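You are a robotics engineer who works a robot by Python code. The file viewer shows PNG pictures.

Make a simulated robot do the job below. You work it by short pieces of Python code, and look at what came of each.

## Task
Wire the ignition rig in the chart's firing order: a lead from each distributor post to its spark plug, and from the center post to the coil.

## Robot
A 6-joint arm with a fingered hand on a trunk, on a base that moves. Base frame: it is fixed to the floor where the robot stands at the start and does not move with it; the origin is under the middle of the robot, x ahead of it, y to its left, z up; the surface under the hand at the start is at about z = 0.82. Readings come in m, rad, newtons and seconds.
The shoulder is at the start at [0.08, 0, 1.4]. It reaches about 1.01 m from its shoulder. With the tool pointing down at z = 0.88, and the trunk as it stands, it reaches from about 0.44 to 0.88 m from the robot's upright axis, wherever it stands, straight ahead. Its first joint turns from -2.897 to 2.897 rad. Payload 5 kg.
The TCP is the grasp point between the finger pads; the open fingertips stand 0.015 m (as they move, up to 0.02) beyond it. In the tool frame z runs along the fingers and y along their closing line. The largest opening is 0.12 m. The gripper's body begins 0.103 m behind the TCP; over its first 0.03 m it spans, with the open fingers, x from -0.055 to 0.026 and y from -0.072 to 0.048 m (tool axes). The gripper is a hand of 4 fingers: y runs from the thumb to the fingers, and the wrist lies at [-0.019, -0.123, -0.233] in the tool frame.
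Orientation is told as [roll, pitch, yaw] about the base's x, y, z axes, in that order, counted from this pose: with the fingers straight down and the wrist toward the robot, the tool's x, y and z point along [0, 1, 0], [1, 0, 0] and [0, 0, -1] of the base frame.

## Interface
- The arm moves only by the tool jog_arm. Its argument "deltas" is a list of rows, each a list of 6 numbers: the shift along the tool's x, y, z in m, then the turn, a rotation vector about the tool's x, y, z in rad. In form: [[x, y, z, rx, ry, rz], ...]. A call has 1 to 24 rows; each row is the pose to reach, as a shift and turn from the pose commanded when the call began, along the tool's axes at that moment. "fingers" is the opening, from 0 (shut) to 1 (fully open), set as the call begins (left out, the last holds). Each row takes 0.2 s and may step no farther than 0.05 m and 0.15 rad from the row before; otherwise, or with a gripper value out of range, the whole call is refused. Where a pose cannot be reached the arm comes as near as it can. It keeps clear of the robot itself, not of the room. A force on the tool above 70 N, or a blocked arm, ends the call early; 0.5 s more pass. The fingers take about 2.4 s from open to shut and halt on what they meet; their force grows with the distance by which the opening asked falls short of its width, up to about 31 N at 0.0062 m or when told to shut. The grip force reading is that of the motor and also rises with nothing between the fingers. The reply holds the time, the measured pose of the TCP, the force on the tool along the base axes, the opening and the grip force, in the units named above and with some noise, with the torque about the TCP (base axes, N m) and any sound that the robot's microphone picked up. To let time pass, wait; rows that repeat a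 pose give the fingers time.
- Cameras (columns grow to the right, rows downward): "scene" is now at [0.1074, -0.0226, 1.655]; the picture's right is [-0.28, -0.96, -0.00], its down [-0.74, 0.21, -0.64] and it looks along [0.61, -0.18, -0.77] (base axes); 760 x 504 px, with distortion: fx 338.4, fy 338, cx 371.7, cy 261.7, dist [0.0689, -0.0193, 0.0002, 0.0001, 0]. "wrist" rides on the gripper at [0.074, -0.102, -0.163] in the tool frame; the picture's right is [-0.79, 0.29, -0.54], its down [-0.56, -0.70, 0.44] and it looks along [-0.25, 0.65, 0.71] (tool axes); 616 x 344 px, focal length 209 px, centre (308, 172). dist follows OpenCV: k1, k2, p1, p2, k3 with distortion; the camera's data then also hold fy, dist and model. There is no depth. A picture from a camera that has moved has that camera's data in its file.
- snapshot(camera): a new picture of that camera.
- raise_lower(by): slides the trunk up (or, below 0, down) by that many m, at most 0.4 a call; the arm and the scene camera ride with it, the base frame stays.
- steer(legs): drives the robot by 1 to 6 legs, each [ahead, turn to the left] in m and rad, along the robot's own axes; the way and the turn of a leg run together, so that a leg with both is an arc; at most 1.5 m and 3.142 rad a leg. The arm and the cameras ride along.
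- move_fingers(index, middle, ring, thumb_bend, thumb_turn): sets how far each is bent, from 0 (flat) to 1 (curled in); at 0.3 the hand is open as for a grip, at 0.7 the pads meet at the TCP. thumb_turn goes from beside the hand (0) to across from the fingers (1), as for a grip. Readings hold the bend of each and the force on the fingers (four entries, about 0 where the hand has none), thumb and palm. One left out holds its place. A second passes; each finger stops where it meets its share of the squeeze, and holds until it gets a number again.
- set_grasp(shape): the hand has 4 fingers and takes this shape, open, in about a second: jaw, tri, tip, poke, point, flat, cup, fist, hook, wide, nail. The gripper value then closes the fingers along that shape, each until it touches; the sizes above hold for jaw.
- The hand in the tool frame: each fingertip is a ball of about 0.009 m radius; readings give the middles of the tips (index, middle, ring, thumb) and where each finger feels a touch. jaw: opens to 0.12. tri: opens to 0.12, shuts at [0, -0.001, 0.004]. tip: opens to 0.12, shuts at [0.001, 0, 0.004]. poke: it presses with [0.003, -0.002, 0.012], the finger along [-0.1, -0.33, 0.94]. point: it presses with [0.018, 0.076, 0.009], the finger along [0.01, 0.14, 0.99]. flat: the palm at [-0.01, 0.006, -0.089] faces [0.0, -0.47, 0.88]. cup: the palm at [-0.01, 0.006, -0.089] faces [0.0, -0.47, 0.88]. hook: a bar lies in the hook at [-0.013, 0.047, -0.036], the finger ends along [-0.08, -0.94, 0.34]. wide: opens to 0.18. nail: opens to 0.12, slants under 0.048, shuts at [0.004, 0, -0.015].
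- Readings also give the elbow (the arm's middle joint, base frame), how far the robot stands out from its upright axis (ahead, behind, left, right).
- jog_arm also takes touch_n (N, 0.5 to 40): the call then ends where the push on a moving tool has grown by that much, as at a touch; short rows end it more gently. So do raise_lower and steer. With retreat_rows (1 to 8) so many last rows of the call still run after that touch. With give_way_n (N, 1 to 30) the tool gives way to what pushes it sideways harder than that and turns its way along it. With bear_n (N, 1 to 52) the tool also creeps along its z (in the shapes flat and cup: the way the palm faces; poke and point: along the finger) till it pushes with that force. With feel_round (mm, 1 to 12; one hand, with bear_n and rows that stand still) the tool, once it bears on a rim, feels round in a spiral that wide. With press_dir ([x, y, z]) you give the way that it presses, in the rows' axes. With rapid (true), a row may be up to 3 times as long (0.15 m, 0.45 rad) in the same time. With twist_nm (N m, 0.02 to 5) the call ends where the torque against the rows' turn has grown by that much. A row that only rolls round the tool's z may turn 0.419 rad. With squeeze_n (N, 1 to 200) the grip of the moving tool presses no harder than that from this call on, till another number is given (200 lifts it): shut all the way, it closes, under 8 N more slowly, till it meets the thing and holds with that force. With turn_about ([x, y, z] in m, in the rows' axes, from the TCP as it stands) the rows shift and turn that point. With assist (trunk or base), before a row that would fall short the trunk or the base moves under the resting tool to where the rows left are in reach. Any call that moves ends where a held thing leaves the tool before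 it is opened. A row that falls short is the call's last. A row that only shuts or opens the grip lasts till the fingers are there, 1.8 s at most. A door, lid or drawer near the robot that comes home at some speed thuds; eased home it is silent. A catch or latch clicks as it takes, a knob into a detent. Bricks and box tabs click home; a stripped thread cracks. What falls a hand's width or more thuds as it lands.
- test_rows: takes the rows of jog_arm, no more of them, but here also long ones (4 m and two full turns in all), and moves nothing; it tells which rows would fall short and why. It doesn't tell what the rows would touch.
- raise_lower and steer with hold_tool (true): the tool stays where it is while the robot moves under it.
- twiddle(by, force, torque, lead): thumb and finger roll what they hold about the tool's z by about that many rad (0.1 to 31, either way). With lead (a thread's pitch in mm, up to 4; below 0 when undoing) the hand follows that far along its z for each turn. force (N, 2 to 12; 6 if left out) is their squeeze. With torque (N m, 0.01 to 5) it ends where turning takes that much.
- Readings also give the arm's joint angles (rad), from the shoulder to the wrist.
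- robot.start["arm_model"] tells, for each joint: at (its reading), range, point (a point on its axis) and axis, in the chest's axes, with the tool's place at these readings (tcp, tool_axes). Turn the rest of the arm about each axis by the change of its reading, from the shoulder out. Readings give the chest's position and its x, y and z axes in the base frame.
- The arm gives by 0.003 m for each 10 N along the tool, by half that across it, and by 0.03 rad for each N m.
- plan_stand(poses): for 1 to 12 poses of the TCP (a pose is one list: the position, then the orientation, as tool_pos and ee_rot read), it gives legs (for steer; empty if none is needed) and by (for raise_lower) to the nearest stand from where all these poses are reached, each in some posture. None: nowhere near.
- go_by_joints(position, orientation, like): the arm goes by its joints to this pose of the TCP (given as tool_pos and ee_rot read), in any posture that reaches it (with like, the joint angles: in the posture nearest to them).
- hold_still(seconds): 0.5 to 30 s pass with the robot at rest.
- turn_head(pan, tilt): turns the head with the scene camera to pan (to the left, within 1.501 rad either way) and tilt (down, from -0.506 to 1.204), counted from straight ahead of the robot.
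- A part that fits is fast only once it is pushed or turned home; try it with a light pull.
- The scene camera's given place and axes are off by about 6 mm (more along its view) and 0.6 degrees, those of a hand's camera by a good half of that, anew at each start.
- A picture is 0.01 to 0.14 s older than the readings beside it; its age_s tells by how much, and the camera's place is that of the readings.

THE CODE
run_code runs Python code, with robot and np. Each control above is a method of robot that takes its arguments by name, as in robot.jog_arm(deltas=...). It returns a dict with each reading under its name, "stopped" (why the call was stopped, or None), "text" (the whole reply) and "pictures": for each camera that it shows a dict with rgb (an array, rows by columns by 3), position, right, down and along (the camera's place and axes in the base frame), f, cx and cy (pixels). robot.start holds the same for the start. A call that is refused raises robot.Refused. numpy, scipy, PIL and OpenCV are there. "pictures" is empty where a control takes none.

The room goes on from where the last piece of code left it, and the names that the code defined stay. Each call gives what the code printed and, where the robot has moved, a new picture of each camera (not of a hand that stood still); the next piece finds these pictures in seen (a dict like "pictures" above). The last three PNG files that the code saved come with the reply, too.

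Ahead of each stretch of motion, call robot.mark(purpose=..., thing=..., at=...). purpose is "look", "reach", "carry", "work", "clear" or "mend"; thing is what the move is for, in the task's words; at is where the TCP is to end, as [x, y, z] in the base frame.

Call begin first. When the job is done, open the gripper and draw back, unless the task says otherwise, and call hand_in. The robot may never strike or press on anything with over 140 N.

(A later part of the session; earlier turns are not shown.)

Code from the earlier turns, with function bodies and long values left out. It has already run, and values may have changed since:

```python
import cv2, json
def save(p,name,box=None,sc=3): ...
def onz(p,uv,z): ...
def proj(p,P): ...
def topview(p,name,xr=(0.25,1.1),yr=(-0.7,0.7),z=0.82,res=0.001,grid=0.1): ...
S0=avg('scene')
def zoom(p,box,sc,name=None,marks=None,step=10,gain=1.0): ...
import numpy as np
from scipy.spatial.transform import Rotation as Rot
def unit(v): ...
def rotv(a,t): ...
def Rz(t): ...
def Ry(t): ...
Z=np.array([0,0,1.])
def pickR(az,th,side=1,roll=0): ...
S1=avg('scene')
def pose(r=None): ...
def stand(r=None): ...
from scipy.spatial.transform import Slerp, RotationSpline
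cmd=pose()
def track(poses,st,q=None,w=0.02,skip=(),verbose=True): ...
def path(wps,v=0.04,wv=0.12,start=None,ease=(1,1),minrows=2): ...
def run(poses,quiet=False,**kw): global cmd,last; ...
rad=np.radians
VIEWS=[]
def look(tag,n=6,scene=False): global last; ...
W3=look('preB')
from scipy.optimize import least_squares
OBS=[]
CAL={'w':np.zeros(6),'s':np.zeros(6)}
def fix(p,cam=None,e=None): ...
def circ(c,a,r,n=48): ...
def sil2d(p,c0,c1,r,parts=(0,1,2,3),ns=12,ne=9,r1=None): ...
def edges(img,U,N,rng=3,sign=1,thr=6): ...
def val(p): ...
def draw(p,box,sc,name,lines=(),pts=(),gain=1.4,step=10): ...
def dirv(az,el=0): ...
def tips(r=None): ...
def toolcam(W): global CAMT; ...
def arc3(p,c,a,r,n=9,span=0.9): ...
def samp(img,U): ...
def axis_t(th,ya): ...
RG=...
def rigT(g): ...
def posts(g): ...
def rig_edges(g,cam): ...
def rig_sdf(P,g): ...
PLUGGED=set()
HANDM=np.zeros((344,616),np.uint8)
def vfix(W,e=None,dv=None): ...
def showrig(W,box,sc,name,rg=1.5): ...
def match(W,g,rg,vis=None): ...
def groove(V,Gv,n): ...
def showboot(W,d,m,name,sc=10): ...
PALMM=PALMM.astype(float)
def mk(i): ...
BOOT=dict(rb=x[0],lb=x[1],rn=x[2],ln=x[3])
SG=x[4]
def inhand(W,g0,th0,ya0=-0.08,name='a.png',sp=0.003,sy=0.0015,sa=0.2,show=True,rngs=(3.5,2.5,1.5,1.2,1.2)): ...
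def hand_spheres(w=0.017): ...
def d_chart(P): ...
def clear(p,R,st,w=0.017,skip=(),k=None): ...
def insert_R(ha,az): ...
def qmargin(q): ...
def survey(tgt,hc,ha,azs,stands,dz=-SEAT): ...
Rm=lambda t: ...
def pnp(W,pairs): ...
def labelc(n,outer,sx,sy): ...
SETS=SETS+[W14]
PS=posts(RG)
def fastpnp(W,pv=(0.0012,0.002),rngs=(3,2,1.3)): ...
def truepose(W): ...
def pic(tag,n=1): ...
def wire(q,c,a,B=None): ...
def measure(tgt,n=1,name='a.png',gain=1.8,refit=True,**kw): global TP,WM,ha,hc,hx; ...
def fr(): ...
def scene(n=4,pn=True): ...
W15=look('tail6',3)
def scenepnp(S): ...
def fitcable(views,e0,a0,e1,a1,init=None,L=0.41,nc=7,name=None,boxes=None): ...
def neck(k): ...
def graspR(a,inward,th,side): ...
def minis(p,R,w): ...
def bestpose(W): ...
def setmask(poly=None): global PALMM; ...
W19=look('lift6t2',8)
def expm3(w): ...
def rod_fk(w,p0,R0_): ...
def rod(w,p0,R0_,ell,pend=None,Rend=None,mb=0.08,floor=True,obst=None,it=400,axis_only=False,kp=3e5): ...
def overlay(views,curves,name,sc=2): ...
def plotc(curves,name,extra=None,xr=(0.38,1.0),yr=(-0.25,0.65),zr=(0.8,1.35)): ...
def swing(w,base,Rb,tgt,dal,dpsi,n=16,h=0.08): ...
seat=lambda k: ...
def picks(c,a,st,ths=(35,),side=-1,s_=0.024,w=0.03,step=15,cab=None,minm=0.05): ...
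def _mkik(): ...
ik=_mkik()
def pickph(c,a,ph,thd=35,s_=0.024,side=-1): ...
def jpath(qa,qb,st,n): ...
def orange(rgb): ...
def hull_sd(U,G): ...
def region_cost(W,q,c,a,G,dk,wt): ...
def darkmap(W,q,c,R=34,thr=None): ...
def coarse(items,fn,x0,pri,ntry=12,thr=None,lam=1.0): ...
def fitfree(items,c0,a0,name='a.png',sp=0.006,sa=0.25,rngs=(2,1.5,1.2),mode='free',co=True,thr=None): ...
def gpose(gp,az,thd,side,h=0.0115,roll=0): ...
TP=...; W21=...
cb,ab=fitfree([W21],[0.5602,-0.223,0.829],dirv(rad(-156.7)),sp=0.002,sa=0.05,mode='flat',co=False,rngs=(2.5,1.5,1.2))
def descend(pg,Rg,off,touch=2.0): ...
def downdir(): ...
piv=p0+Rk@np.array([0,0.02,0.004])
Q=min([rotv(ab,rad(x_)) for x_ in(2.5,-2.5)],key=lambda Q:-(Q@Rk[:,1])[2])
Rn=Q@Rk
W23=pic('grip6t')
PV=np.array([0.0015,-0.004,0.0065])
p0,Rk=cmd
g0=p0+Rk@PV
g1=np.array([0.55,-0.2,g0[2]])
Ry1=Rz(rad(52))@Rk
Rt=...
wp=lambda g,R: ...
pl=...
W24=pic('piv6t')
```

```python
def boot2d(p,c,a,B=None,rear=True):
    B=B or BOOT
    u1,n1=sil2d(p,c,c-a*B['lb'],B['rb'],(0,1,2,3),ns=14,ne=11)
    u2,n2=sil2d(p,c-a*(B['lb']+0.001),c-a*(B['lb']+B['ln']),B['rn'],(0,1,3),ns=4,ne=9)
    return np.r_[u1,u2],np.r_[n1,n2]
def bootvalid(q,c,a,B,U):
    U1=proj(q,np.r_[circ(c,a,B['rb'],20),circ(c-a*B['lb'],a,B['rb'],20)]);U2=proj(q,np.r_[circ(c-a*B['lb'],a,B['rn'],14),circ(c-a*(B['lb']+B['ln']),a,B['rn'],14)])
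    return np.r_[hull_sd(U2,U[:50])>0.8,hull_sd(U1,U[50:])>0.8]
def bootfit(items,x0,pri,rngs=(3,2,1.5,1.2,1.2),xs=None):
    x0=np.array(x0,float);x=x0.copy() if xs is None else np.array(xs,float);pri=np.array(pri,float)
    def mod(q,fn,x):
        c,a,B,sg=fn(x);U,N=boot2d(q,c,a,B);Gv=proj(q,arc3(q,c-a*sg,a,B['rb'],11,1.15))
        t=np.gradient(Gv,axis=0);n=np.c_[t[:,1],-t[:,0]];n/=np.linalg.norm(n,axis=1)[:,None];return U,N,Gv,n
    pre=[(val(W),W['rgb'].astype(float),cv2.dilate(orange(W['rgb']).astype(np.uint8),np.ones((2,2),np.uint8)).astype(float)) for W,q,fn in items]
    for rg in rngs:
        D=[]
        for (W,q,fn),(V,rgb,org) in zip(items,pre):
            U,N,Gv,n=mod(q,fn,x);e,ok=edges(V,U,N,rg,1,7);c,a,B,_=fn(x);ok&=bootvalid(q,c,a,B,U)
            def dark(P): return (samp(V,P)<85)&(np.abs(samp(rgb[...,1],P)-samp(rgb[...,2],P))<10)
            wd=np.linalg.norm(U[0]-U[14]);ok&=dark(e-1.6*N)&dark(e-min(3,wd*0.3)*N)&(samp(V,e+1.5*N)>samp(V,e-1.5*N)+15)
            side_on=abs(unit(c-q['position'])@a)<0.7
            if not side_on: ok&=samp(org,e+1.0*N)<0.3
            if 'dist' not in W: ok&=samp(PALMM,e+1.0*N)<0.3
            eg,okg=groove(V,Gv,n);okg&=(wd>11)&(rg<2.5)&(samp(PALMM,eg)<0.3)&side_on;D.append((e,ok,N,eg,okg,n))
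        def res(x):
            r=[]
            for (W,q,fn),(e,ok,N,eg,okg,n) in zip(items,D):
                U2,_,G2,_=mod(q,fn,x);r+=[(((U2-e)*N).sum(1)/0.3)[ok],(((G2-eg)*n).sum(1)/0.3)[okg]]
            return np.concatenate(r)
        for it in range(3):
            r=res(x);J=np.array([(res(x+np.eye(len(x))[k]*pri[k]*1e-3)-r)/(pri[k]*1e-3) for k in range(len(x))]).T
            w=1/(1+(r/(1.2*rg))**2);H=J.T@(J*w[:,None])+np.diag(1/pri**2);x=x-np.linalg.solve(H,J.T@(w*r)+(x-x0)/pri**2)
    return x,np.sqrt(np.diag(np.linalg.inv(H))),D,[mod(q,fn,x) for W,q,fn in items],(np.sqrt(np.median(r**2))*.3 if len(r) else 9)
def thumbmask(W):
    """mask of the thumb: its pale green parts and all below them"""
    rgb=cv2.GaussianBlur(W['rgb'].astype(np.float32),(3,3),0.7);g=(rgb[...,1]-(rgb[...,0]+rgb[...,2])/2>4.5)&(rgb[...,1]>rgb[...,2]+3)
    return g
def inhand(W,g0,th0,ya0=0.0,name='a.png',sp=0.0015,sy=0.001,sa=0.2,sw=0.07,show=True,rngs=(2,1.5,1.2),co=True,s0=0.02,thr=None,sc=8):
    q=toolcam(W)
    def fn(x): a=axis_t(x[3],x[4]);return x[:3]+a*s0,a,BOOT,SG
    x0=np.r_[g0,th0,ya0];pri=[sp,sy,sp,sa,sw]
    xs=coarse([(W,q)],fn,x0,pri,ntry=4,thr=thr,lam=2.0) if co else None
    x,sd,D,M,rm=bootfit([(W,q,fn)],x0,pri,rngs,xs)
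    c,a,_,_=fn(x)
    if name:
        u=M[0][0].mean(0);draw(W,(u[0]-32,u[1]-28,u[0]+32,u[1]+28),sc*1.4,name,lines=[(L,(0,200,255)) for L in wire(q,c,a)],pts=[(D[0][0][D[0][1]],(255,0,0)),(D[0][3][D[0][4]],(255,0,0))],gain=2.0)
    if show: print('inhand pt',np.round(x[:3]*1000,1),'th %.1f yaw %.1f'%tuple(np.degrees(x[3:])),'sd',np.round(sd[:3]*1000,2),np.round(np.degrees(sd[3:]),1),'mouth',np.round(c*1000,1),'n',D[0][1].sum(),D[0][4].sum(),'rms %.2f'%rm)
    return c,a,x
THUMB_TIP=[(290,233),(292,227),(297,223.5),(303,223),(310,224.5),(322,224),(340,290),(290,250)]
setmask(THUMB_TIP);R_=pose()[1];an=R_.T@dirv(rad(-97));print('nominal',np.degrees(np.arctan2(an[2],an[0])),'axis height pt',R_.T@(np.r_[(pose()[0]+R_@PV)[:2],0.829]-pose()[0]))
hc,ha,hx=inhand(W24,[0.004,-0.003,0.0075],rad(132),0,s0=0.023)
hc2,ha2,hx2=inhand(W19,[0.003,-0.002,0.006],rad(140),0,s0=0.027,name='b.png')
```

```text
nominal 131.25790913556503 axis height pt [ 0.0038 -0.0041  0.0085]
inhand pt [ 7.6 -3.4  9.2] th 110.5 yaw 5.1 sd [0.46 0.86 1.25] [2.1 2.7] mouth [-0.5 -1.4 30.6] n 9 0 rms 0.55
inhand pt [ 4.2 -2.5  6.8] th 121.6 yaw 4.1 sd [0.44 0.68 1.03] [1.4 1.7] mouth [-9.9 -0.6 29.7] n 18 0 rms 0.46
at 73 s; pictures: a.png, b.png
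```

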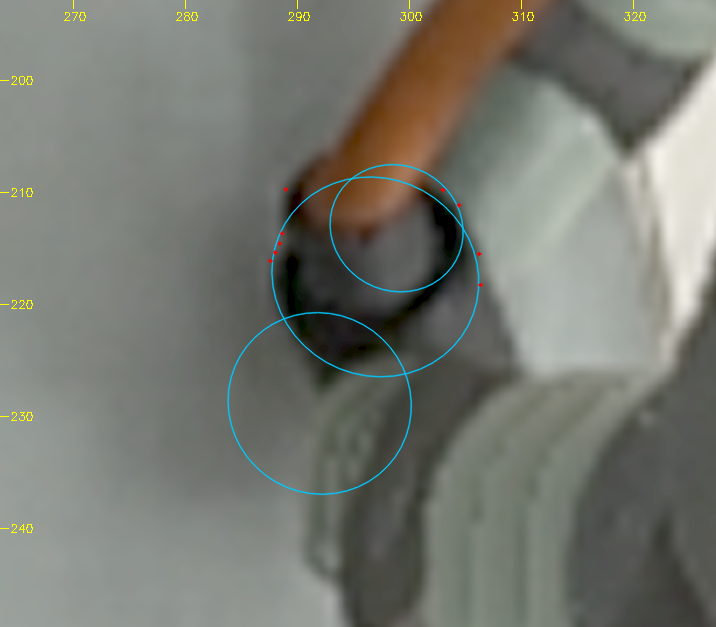

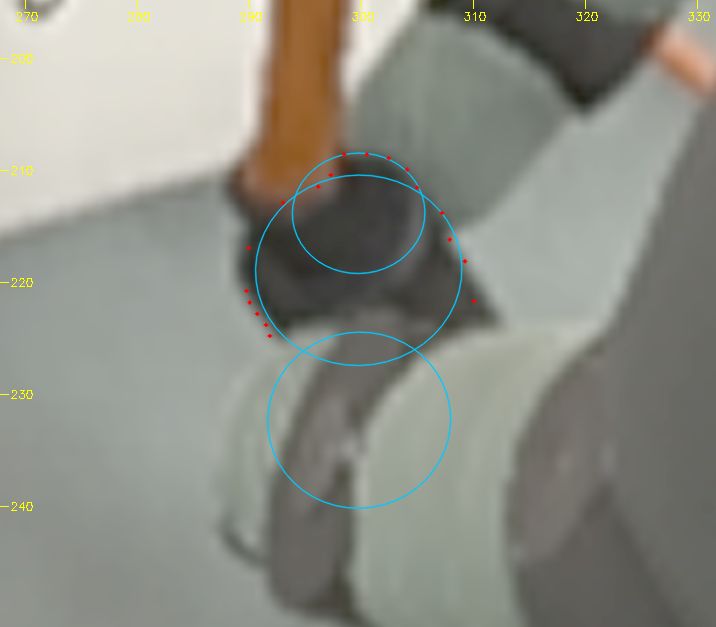

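```python
def manfit(W,box,sc,barrel,neckp=(),shoulder=(),g0=None,th0=None,ya0=0,s0=0.023,pri=(0.0015,0.001,0.0015,0.25,0.06),name='a.png',cabc=None):
    q=toolcam(W);f=lambda P:np.array(P,float).reshape(-1,2)/sc+box[:2];Bp,Np,Sp=f(barrel),f(neckp),f(shoulder)
    x0=np.r_[g0,th0,ya0];pri=np.array(pri)
    def fn(x): a=axis_t(x[3],x[4]);return x[:3]+a*s0,a
    def res(x):
        c,a=fn(x);sh=proj(q,circ(c-a*BOOT['lb'],a,BOOT['rb'],72));U1=np.r_[proj(q,circ(c,a,BOOT['rb'],72)),sh]
        U2=proj(q,np.r_[circ(c-a*BOOT['lb'],a,BOOT['rn'],48),circ(c-a*0.0423,a,BOOT['rn'],48)]);r=[hull_sd(U1,Bp)/0.35]
        if len(Np): r.append(hull_sd(U2,Np)/0.4)
        if len(Sp): r.append(hull_sd(sh,Sp)/0.6)
        if cabc is not None: r.append((proj(q,c-a*0.0423)-f(cabc)[0])/0.7)
        return np.concatenate(r+[(x-x0)/pri])
    o=least_squares(res,x0,x_scale=pri,diff_step=None,jac=lambda x:np.array([(res(x+np.eye(5)[k]*pri[k]*0.02)-res(x-np.eye(5)[k]*pri[k]*0.02))/(pri[k]*0.04) for k in range(5)]).T)
    x=o.x;c,a=fn(x);Cv=np.linalg.inv(o.jac.T@o.jac);Jm=np.array([(fn(x+np.eye(5)[k]*1e-5)[0]-c)/1e-5 for k in range(5)]).T
    print('manfit pt',np.round(x[:3]*1000,1),'th %.1f yaw %.1f'%tuple(np.degrees(x[3:])),'sd',np.round(np.degrees(np.sqrt(np.diag(Cv))[3:]),1),'mouth',np.round(c*1000,1),'sd',np.round(np.sqrt(np.diag(Jm@Cv@Jm.T))*1000,1),'res',np.round(o.fun[:-5],1))
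    if name: draw(W,box,sc,name,lines=[(L,(0,200,255)) for L in wire(q,c,a)],pts=[(np.r_[Bp,Np,Sp],(255,0,0))],gain=2.2)
    return c,a,x
hc,ha,hx=manfit(W24,(270,190,335,250),10,[(183,250),(183,285),(205,340),(220,372),(345,218),(368,270),(398,352)],[(192,205),(200,180),(222,168)],[(343,245),(325,295),(280,332)],g0=[0.004,-0.003,0.0075],th0=rad(132))
```

```text
manfit pt [ 3.6 -1.9  9.4] th 136.3 yaw 0.3 sd [1.6 2.1] mouth [-13.   -1.7  25.3] sd [0.9 1.2 1. ] res [ 0.6 -0.9 -0.8 -0.8 -1.  -0.3 -0.1 -1.3 -0.5 -1.7 -2.5 -2.6 -1.3]
at 73 s; pictures: a.png
```

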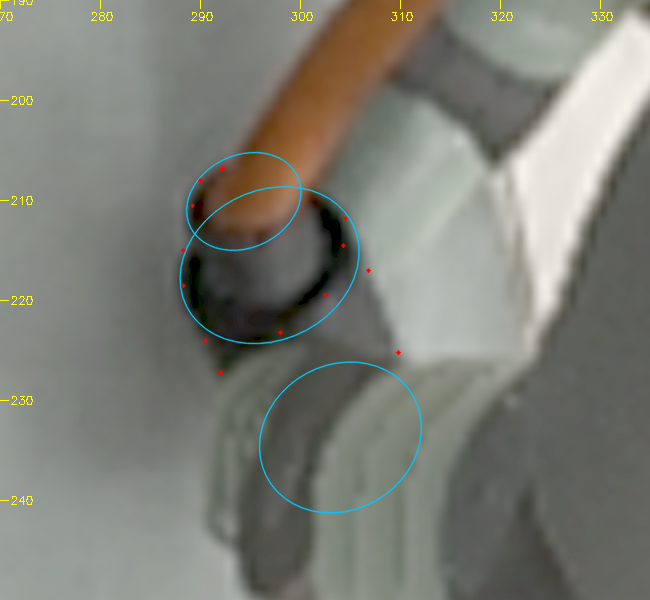

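```python
def manfit(W,box,sc,barrel,neckp=(),shoulder=(),g0=None,th0=None,ya0=0,s0=0.023,pri=(0.0012,0.001,0.0012,0.25,0.05),name='a.png',cabc=None):
    q=toolcam(W);f=lambda P:np.array(P,float).reshape(-1,2)/sc+box[:2];Bp,Np,Sp=f(barrel),f(neckp),f(shoulder)
    x0=np.r_[g0,th0,ya0];pri=np.array(pri)
    def fn(x): a=axis_t(x[3],x[4]);return x[:3]+a*s0,a
    def res(x):
        c,a=fn(x);U1=np.r_[proj(q,circ(c,a,0.0086,72)),proj(q,circ(c-a*0.031,a,0.0086,72))]
        U2=proj(q,np.r_[circ(c-a*BOOT['lb'],a,0.0052,48),circ(c-a*0.042,a,0.0052,48)]);r=[hull_sd(U1,Bp)/0.35]
        if len(Np): r.append(hull_sd(U2,Np)/0.4)
        if len(Sp): r.append(hull_sd(proj(q,circ(c-a*BOOT['lb'],a,0.0076,72)),Sp)/0.6)
        if cabc is not None: r.append((proj(q,c-a*0.0423)-f(cabc)[0])/0.7)
        return np.concatenate(r+[(x-x0)/pri])
    o=least_squares(res,x0,x_scale=pri,jac=lambda x:np.array([(res(x+np.eye(5)[k]*pri[k]*0.02)-res(x-np.eye(5)[k]*pri[k]*0.02))/(pri[k]*0.04) for k in range(5)]).T)
    x=o.x;c,a=fn(x);Cv=np.linalg.inv(o.jac.T@o.jac);Jm=np.array([(fn(x+np.eye(5)[k]*1e-5)[0]-c)/1e-5 for k in range(5)]).T
    print('manfit pt',np.round(x[:3]*1000,1),'th %.1f yaw %.1f'%tuple(np.degrees(x[3:])),'sd',np.round(np.degrees(np.sqrt(np.diag(Cv))[3:]),1),'mouth',np.round(c*1000,1),'sd',np.round(np.sqrt(np.diag(Jm@Cv@Jm.T))*1000,1),'res',np.round(o.fun[:-5],1))
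    if name: draw(W,box,sc,name,lines=[(L,(0,200,255)) for L in wire(q,c,a)],pts=[(np.r_[Bp,Np,Sp],(255,0,0))],gain=2.2)
    return c,a,x
hc,ha,hx=manfit(W24,(270,190,335,250),10,[(183,250),(183,285),(205,340),(220,372),(345,218),(368,270),(398,352)],[(192,205),(200,180),(222,168)],[(343,245),(325,295),(280,332)],g0=[0.004,-0.003,0.0075],th0=rad(132),name=None)
for azd in range(-10,61,10):
    R=insert_R(ha,rad(azd));p=seat('P4')-R@hc;S,N=hand_spheres();P=p+S[:,:3]@R.T;d=rig_sdf(P,RG)-S[:,3];d[[0,1,2,11]]+=0.01
    print(azd,[round(float(qmargin(k[0])),2) for k in ik(p,R,stand(),False)],N[d.argmin()],round(d.min(),4))
Ri=insert_R(ha,rad(15));pi_=PS['P4']+[0,0,0.022]-Ri@hc;Rk=cmd[1];sl=Slerp([0,1],Rot.from_matrix([Rk,Ri]))
pl=path([(cmd[0]+[0,0.003,0.03],Rm(0.06)),([0.535,-0.12,0.96],Rm(0.45)),([0.54,0.06,1.06],Rm(0.85)),([0.59,0.21,1.065],Ri),(pi_+[-0.008,-0.004,0.012],Ri),(pi_,Ri)],v=0.035,wv=0.12)
t=track(pl,stand())
```

```text
manfit pt [ 4.7 -2.4  7.8] th 134.4 yaw 3.1 sd [1.4 1.8] mouth [-11.4  -1.1  24.2] sd [0.8 1.1 0.9] res [ 1.4 -0.4 -0.6 -0.4 -0.4 -0.1  0.1 -0.7  0.3 -0.9 -0.6 -1.   0.2]
-10 [0.07, 0.07] index 0.0065
0 [0.17, 0.17] index 0.0058
10 [0.29, 0.29] index 0.0058
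20 [0.41, 0.41] index 0.0067
30 [0.52, 0.45] curl 0.0078
40 [0.47, 0.3] curl 0.0083
50 [0.44, 0.12] thumb 0.0078
60 [0.44, -0.09] thumb 0.0073
rows 23 joint margin 0.15 (17, 5) max dq 0.15 end q [-0.73  0.39  0.    1.74 -0.9  -1.73  2.04] 
 clear [(0.0198, 'table', 'thumb', 0), (0.0363, 'chart', 'index', 0), (0.039, 'rig', 'itip', 22), (0.0401, 'foot', 'index', 0), (0.0612, 'board', 'cam', 0), (0.3528, 'table2', 'wrist', 22)]
at 73 s; pictures: none, as the robot has not moved
```

```python
r=run(pl);fr()
W25=look('preP4',3);print(fastpnp(W25));zoom(W25,(265,185,345,260),9,'a.png',gain=2.2);save(W25,'b.png',None,2)
S9=scene();zoom(S9,(170,220,370,400),5,'c.png',gain=1.3,step=20)
```

```text
t 78.4 stop None pos [0.6491 0.2573 1.0287] err [ 0.9 -0.4 -1.3] [ 0.    -0.003  0.005] F [0.3, 0.0, 0.4] w 0.0128 gf 11.8
   {'touch': [[0.0038, 0.0044, 0.0064], None, None, [0.0019, -0.0105, 0.0063]], "joints allow a turn about the tool's z of": [0.524, -4.189]}
  fingers [8.7, 0.0, 0.0, 0.0, 8.7, 0.0] [0.0023, 0.0114, 0.0032] [0.0, -0.0168, 0.0032] [[0.0038, 0.0044, 0.0064], None, None, [0.0019, -0.0105, 0.0063]]
(17, 0.15609090632403827)
at 79 s; pictures: scene, wrist, a.png, b.png, c.png
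```

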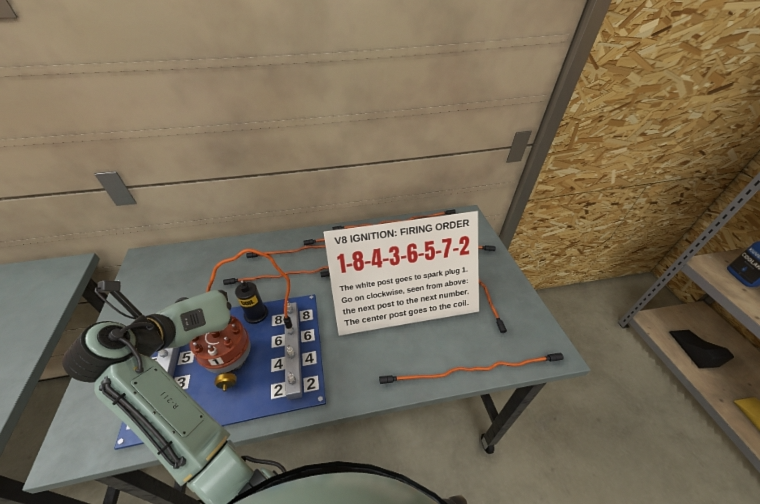

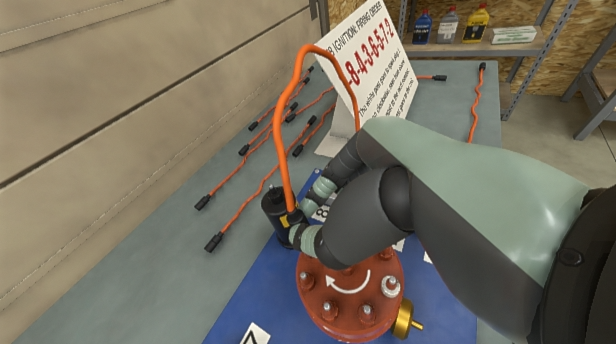

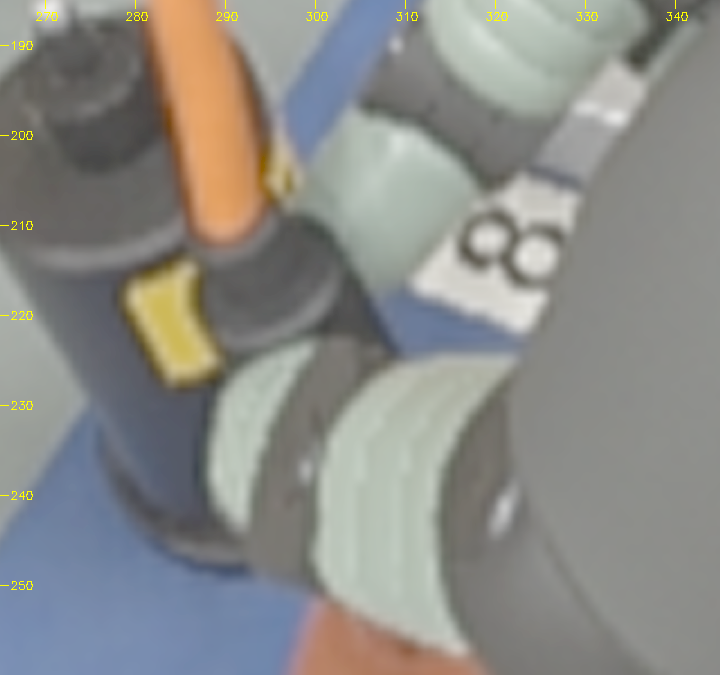

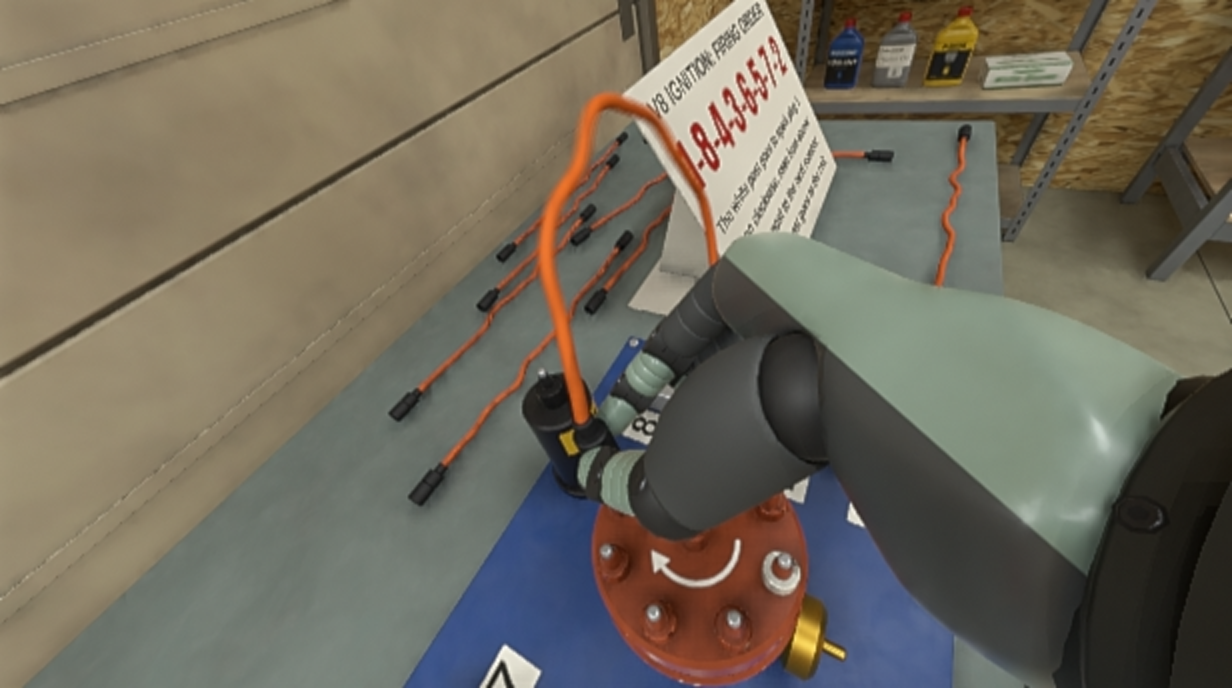

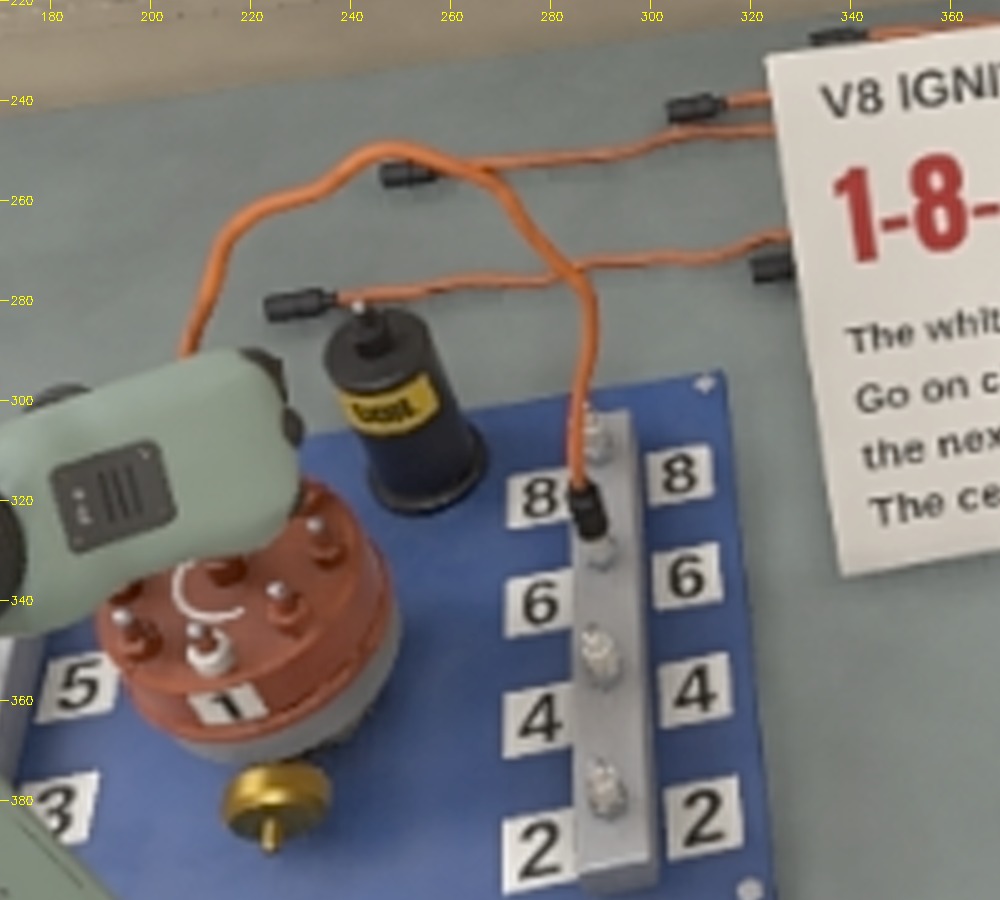

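```python
HANDM[:]=0
cv2.fillPoly(HANDM,[np.array([(283,240),(294,205),(306,180),(335,145),(360,112),(400,110),(616,165),(616,344),(505,344),(440,290),(412,240),(345,276),(325,274),(288,252)])],1)
HANDM_TIP=HANDM.copy()
HANDM_NAIL=HANDM.copy();cv2.fillPoly(HANDM_NAIL,[np.array([(283,240),(281,275),(335,302),(365,292),(412,245)])],1)
def tipblobs(W):
    q=vfix(W);rgb=W['rgb'].astype(float);out=[]
    for k in ['P%d'%i for i in range(8)]+['C']:
        if k in PLUGGED: continue
        P=PS[k]-[0,0,0.0028];u=proj(q,P);dist=np.linalg.norm(P-q['position']);rp=0.0036/dist*W['f']
        if not(8<u[0]<608 and 8<u[1]<336) or (q['position'][2]-P[2])/dist<0.45: continue
        if samp(cv2.dilate(HANDM,np.ones((9,9),np.uint8)).astype(float),u[None])[0]>0: continue
        X,Y=np.meshgrid(np.arange(int(u[0])-12,int(u[0])+13).clip(0,615),np.arange(int(u[1])-12,int(u[1])+13).clip(0,343));px=rgb[Y,X]
        red=(px[...,0]-px[...,2])/(px[...,0]+5);c=u.copy()
        for it in range(4):
            d=np.hypot(X-c[0],Y-c[1]);w=np.clip((0.42-red)/0.25,0,1)*np.clip(rp*1.55+0.5-d,0,1)
            if w.sum()<3: break
            c=np.array([(w*X).sum(),(w*Y).sum()])/w.sum()
        ring=(d>rp*1.6)&(d<rp*1.6+1.5)
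        if w.sum()>3 and (red[ring]>0.4).mean()>0.85 and np.linalg.norm(c-u)<4: out.append((k,P,c))
    return out
def fastpnp(W,pv=(0.0012,0.002),rngs=(3,2,1.3)):
    W['dv']=np.zeros(6) if W.get('dv') is None else W['dv'];vis=None;W['plugged']=set(PLUGGED)
    pri=np.r_[[pv[0]]*3,[pv[1]]*3];TB=tipblobs(W) if 'dist' not in W else [];W['tb']=TB
    for rg in rngs:
        e,N,ok,K,vis=match(W,RG,rg,vis)
        if ok.sum()+8*len(TB)<12: W['dv']=np.zeros(6);return 0,9
        P=rig_edges(RG,vfix(W)['position'])[0][ok]
        def f(d):
            q=vfix(W,None,d);r=((proj(q,P)-e[ok])*N[ok]).sum(1)/0.35 if ok.any() else np.zeros(0)
            return np.r_[r,((proj(q,[t[1] for t in TB])-[t[2] for t in TB])/0.3).ravel()] if TB else r
        d=W['dv']
        for it in range(3):
            r=f(d);J=np.array([(f(d+np.eye(6)[k]*1e-5)-r)/1e-5 for k in range(6)]).T;w=1/(1+(r/rg)**2)
            if TB: w[-2*len(TB):]=1/(1+(r[-2*len(TB):]/(3*rg))**2)
            d=d-np.linalg.solve(J.T@(J*w[:,None])+np.diag(1/pri**2),J.T@(w*r)+d/pri**2)
        W['dv']=d
    return int(ok.sum())+10*len(TB),float(np.sqrt(np.median(r**2))*.35)
W25['dv']=np.zeros(6);print(fastpnp(W25),np.round(W25['dv']*1000,1),[(t[0],np.round(proj(vfix(W25),t[1])-t[2],2),np.round(proj(fix(W25),t[1])-t[2],2)) for t in W25['tb']])
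q=vfix(W25);e,N,ok,K,vis=match(W25,RG,1.5);U=proj(q,rig_edges(RG,q['position'])[0])
draw(W25,(225,175,440,344),5,'b.png',pts=[(U[vis],(0,255,0)),(e[ok],(255,0,0)),(proj(q,[PS[k] for k in PS]),(0,0,255))],gain=1.0)
zoom(W25,(275,195,325,240),14,'c.png',gain=2.0)
```

```text
(77, 0.34364688901811746) [ 0.9 -1.7  0.8 -3.  -1.5  0.5] [('P1', array([-0.29,  0.21]), array([ 0.19, -1.45])), ('P2', array([ 0.41, -0.09]), array([ 0.97, -1.63])), ('P3', array([0.74, 0.3 ]), array([ 1.27, -0.97]))]
at 79 s; pictures: b.png, c.png
```

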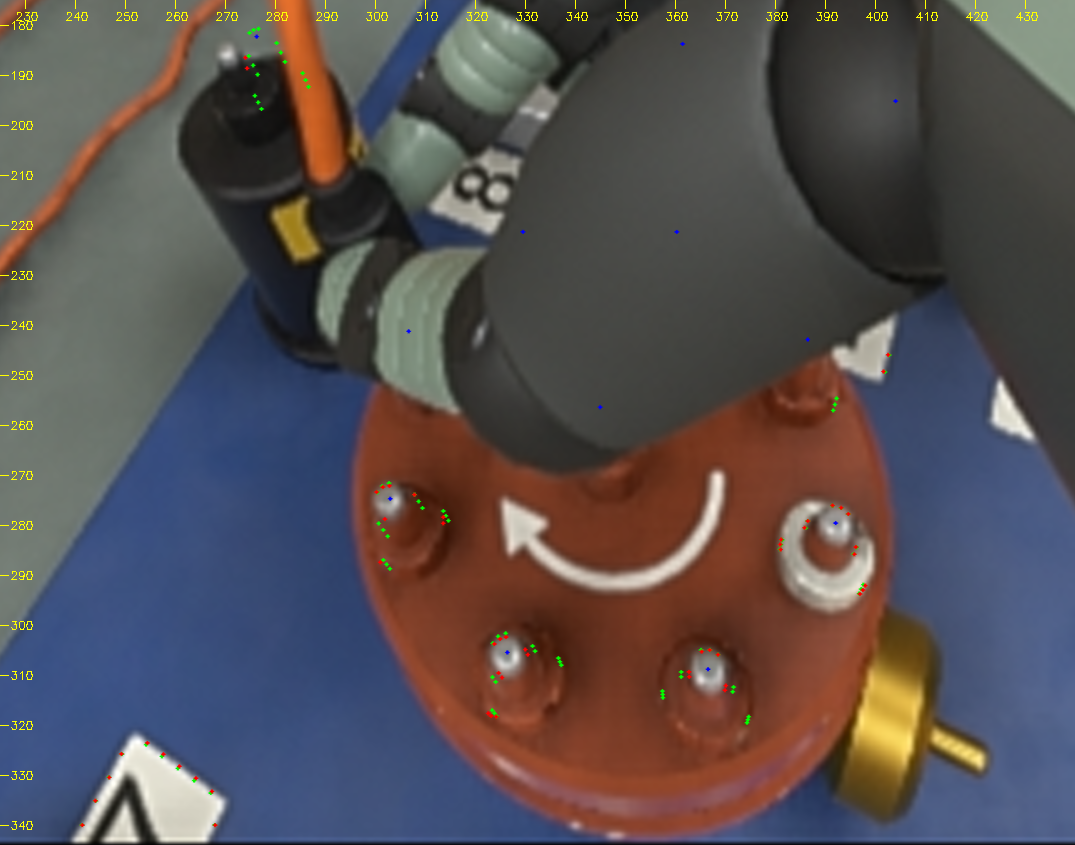

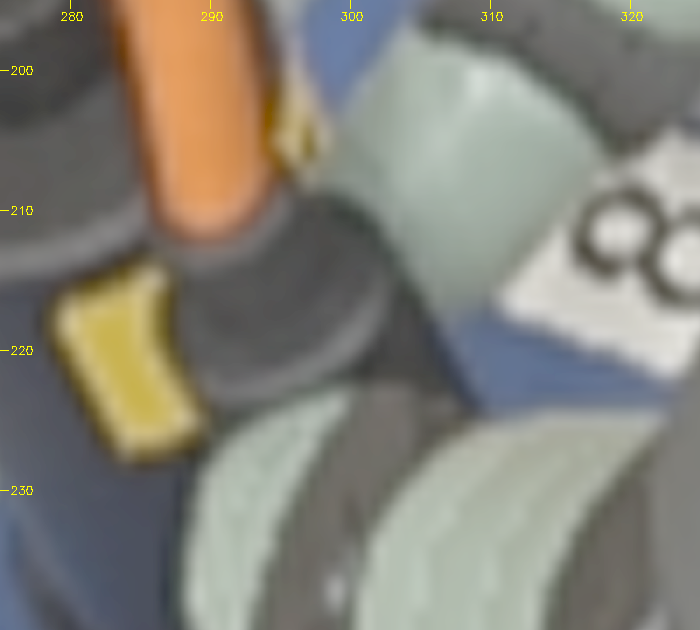

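```python
def EBA(Ws,keys,cal=True,pv=(0.0008,0.0015),rngs=(1.5,1.2),verbose=True):
    global RG,PS,PLUGGED
    P_save=set(PLUGGED)
    for W in Ws: W.setdefault('dv',np.zeros(6))
    vis=[None]*len(Ws);g00=dict(RG)
    for rg in rngs:
        M=[]
        for W,v in zip(Ws,vis): PLUGGED=set(W.get('plugged',()));M.append(match(W,RG,rg,v))
        PLUGGED=P_save;vis=[m[4] for m in M]
        x=np.r_[CAL['w'],[RG[k] for k in keys],np.ravel([W['dv'] for W in Ws])];nk=len(keys)
        def vres(i,x):
            g=dict(RG);g.update(zip(keys,x[6:6+nk]));dv=x[6+nk+6*i:12+nk+6*i];W=Ws[i]
            q=vfix(W,x[:6] if cal and 'dist' not in W else None,dv);e,N,ok,K,_=M[i];P=rig_edges(g,q['position'])[0][ok];pp=np.array(W.get('pv',pv))
            r=[((proj(q,P)-e[ok])*N[ok]).sum(1)/0.35];ps=posts(g)
            for k,_,c in W.get('tb',[]): r.append((proj(q,ps[k]-[0,0,0.0028])-c)/0.25)
            for k,c in W.get('pts',[]): r.append((proj(q,ps[k]-[0,0,0.001])-c)/0.3)
            return np.concatenate(r+[dv[:3]/pp[0],dv[3:]/pp[1]])
        pr=np.r_[[1/0.003]*3,[1/0.005]*3,[1/0.01]*nk];pm=np.r_[np.zeros(6),[g00[k] for k in keys]]
        for it in range(3):
            H=np.zeros((len(x),len(x)));b=np.zeros(len(x));rs=[]
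            for i in range(len(Ws)):
                r=vres(i,x);idx=list(range(0 if cal else 6,6+nk))+list(range(6+nk+6*i,12+nk+6*i));J=np.zeros((len(r),len(idx)))
                for j,k in enumerate(idx):
                    y=x.copy();y[k]+=1e-5;J[:,j]=(vres(i,y)-r)/1e-5
                w=1/(1+(r/1.2)**2);ne=int(M[i][2].sum());w[ne:]=1/(1+(r[ne:]/6)**2);w[-6:]=1;H[np.ix_(idx,idx)]+=J.T@(J*w[:,None]);b[idx]+=J.T@(w*r);rs.append(r[:-6])
            H[:6+nk,:6+nk]+=np.diag(pr**2);b[:6+nk]+=pr**2*(x[:6+nk]-pm)
            if not cal: b[:6]=0
            x=x-np.linalg.solve(H,b)
        if cal: CAL['w']=x[:6]
        RG=dict(RG);RG.update(zip(keys,map(float,x[6:6+nk])));PS=posts(RG)
        for i,W in enumerate(Ws): W['dv']=x[6+nk+6*i:12+nk+6*i]
    sd=np.sqrt(np.diag(np.linalg.inv(H)))
    if verbose:
        if cal: print('cal',np.round(CAL['w']*1000,2),np.round(sd[:6]*1000,2))
        if nk: print({k:(round(RG[k],4),round(float(s_)*1000,1)) for k,s_ in zip(keys,sd[6:])})
        for W,r in zip(Ws,rs): print('%-9s'%W.get('tag',''),len(r),'rms %.2f'%(np.sqrt(np.median(r**2))*.35 if len(r) else 0),np.round(W['dv']*1000,1))
RG.update(kx=0.129,ky=-0.056);PS=posts(RG)
W25['pts']=[('coil',np.array([225+227/5,175+55/5])),('P0',np.array([225+835/5,175+524/5]))]
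W3['pts']=[('coil',np.array([128.9,35.8]))]
def sp_(p): return [(o[2],o[3]) for o in OBS if o[0] is p and o[2] in PS and o[2][0]!='S']
S0['pts']=sp_(S0);S1['pts']=sp_(S1)
for V in VIEWS:
    if V['tag'] in('nailB','nailB2','gripB2','liftB2','preS6b','tail6'): V['mask']=HANDM_NAIL
W15['plugged']={'S6'}
SETS=SETS+[W15,W25]
KEYS2=['cx','cy','yaw','zb','pitch','by','lo','zk','pz','dx','dy','R','ph','dz','cz','kx','ky','kz']
EBA(SETS,KEYS2,rngs=(2,1.3))
print({k:np.round(v,4) for k,v in PS.items() if k in('P4','coil','S6','S7')})
hc,ha,hx=manfit(W25,(275,195,325,240),14,[(172,290),(180,350),(205,412),(350,203),(400,262),(440,335),(478,408)],[],[(385,290),(350,350),(290,383),(230,390)],g0=hx[:3],th0=hx[3],ya0=0.02,cabc=[(213,200)])
TP=truepose(W25);m=TP[0]+TP[1]@hc;print('mouth-tip',np.round((m-PS['P4'])*1000,1),TP[1]@ha,np.round((TP[0]-cmd[0])*1000,1))
```

```text
cal [-0.47 -1.83  1.23  3.44  0.5   1.71] [0.55 0.42 0.72 0.64 0.76 0.81]
{'cx': (0.6209, 0.6), 'cy': (0.2637, 0.6), 'yaw': (0.0015, 0.9), 'zb': (0.8282, 0.6), 'pitch': (0.0701, 0.1), 'by': (0.1578, 0.2), 'lo': (0.0402, 0.1), 'zk': (0.8599, 0.6), 'pz': (0.9073, 0.6), 'dx': (-0.0102, 0.1), 'dy': (-0.0003, 0.2), 'R': (0.0461, 0.1), 'ph': (-0.0002, 1.2), 'dz': (0.983, 0.6), 'cz': (0.9888, 0.7), 'kx': (0.1279, 0.3), 'ky': (-0.0549, 0.3), 'kz': (0.9802, 0.7)}
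S0        319 rms 0.11 [-0.3 -1.4  0.3 -1.7 -2.2  1.6]
S1        325 rms 0.12 [ 1.2 -1.7  1.   1.7 -1.8  0.5]
W0        46 rms 0.13 [-0.   0.6  0.5 -1.7  1.  -1.2]
preB      273 rms 0.15 [ 0.2  0.2  0.5 -0.  -1.3 -1.2]
overB     182 rms 0.15 [ 0.8 -0.5  0.1  0.9  0.4  0.5]
atB       179 rms 0.16 [-0.2  0.3 -1.  -0.2 -1.   0.5]
dropB     239 rms 0.14 [ 0.5  0.5 -1.  -1.5 -0.6 -0.5]
nailB     271 rms 0.14 [ 0.5 -0.1  0.4  0.6  0.5  0.3]
nailB2    180 rms 0.14 [-1.9  0.1  1.2 -1.3 -1.6  0.2]
gripB2    176 rms 0.12 [-0.4  0.  -0.9  2.1 -0.4  0.4]
liftB2    175 rms 0.14 [ 0.9 -0.2  0.3  0.5  0.4  0.8]
preS6b    193 rms 0.23 [ 0.2 -0.5 -0.3 -1.2  1.6  0.9]
tail6     78 rms 0.09 [-0.1 -0.5  0.3  0.6 -0.3 -0.1]
preP4     66 rms 0.27 [-0.4  0.   0.   1.4  1.4 -0.3]
{'S6': array([0.646 , 0.1059, 0.9073]), 'S7': array([0.7156, 0.4217, 0.9073]), 'P4': array([0.6568, 0.2634, 0.983 ]), 'coil': array([0.7489, 0.209 , 0.9802])}
manfit pt [ 4.9 -2.5  9. ] th 141.4 yaw 0.3 sd [1.6 1.6] mouth [-13.1  -2.4  23.4] sd [0.7 1.  1. ] res [ 0.3 -2.5 -0.7 -0.  -1.3 -0.7 -0.4  0.1  0.2  0.   0.5  1.7  0.2]
mouth-tip [-2.6 -0.3 20.3] [-0.1252  0.0212 -0.9919] [-0.2  0.3 -1. ]
at 79 s; pictures: a.png
```

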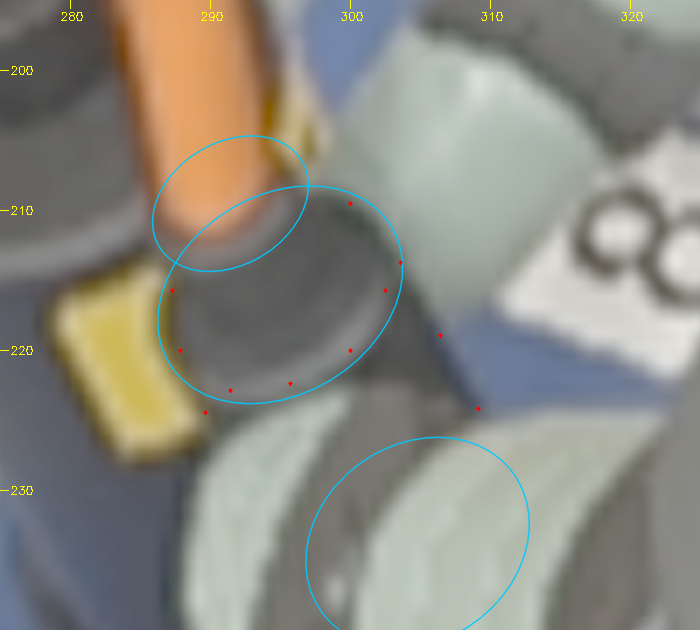

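```python
def slide_on(tgt,d,a,s0=0.023,touch=5,deep=0.013):
    p0,Rk=cmd;b=p0-d;lean=np.r_[a[:2],0]*s0
    robot.mark(purpose="work",thing="lead boot onto "+NAMES[tgt],at=list(map(float,b-[0,0,0.018])))
    zs=[z for z in(0.016,0.011,0.007,0.004) if z<d[2]-0.002]+[0.001,-0.002,-0.005,-0.008,-0.011,-deep]
    rows=[(b+[0,0,z]+lean*np.clip((-z-0.004)/0.008,0,1),Rk) for z in zs]
    r=run(rows,touch_n=touch);fr();return r
NAMES={'S%d'%i:'spark plug %d'%i for i in range(1,9)};NAMES.update({'P%d'%i:'distributor post %d'%(i+1) for i in range(8)});NAMES.update(C='the center post',coil='the coil')
d=m-PS['P4'];a=TP[1]@ha
r=slide_on('P4',d,a)
W26=pic('onP4');print(fastpnp(W26));TP=truepose(W26);print('mouth-tip (old in-hand)',np.round((TP[0]+TP[1]@hc-PS['P4'])*1000,1),np.round((TP[0]-cmd[0])*1000,1))
q=vfix(W26);t_=PS['P4']
draw(W26,(275,195,325,240),14,'a.png',lines=[(L,(0,255,0)) for L in wire(q,np.r_[t_[:2],(TP[0]+TP[1]@hc)[2]],-Z)],gain=2.0)
```

```text
t 81.2 stop stopped in row 10: the held thing left the tool; the commanded pose is now the measured one pos [0.6487 0.2571 0.9988] err [0. 0. 0.] [ 0.    -0.003  0.005] F [-1.2, -0.4, 0.0] w 0.0 gf 0.1
   {"joints allow a turn about the tool's z of": [0.698, -1.745], 'stopped in row 10': 'the held thing left the tool; the commanded pose is now the measured one'}
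  fingers [0.1, 0.0, 0.0, 0.1, 0.0, 0.1] [0.002, 0.0092, 0.0046] [-0.0003, -0.0121, 0.004] None
(80, 0.2913777605285392)
mouth-tip (old in-hand) [-3.   0.9 -9.1] [-1.   2.1  0.7]
at 81 s; pictures: scene, wrist, a.png
```

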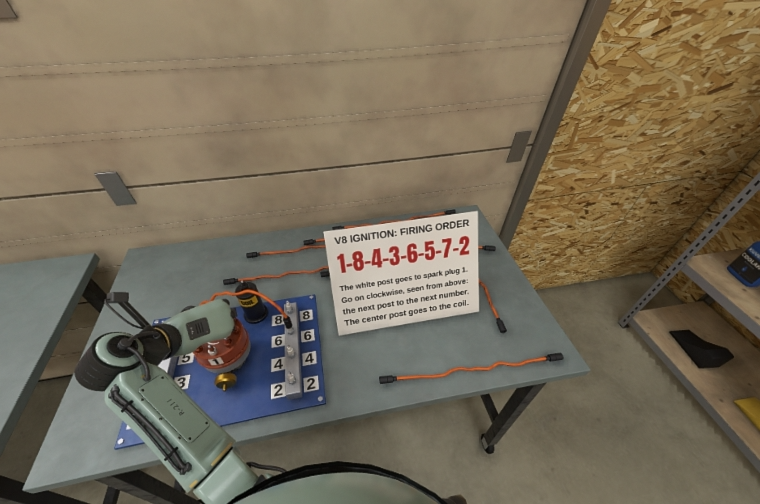

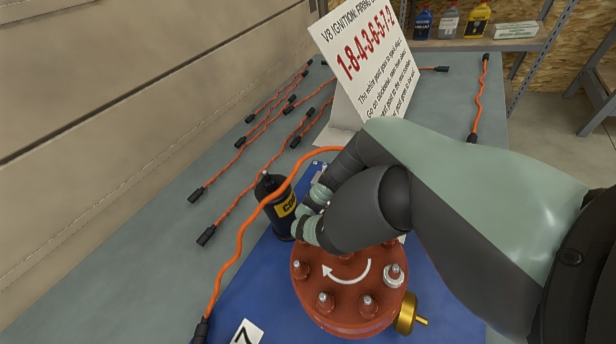

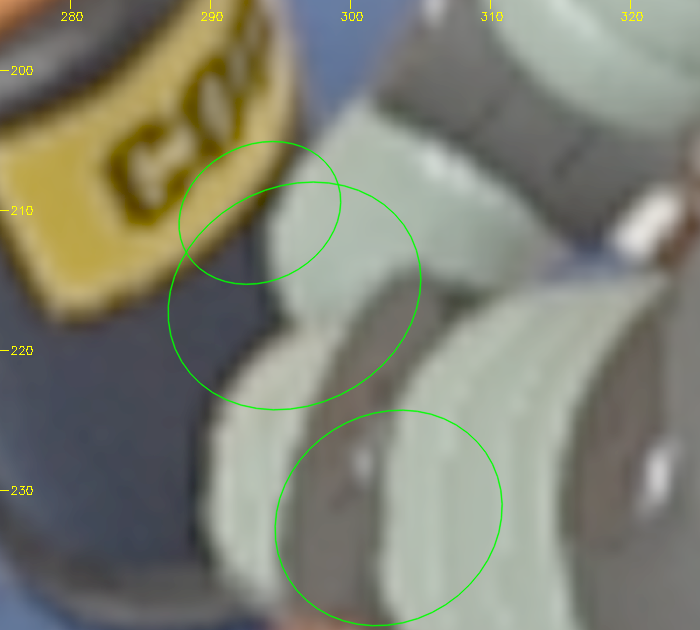

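```python
W27=look('afterP4',3);fastpnp(W27);q=vfix(W27)
print('neck',onz(q,(205,318),0.83),'body',onz(q,(198,340),0.829))
topview(vfix(W25)|{'rgb':W25['rgb']},'a.png',xr=(0.55,1.16),yr=(-0.66,0.6),z=0.826,res=0.001)
zoom(W27,(150,130,370,344),4,'b.png',step=20)
zoom(W25,(190,50,380,260),5,'c.png',gain=1.2)
```

```text
neck [0.7892 0.3924 0.83  ] body [0.7787 0.4159 0.829 ]
at 82 s; pictures: a.png, b.png, c.png
```

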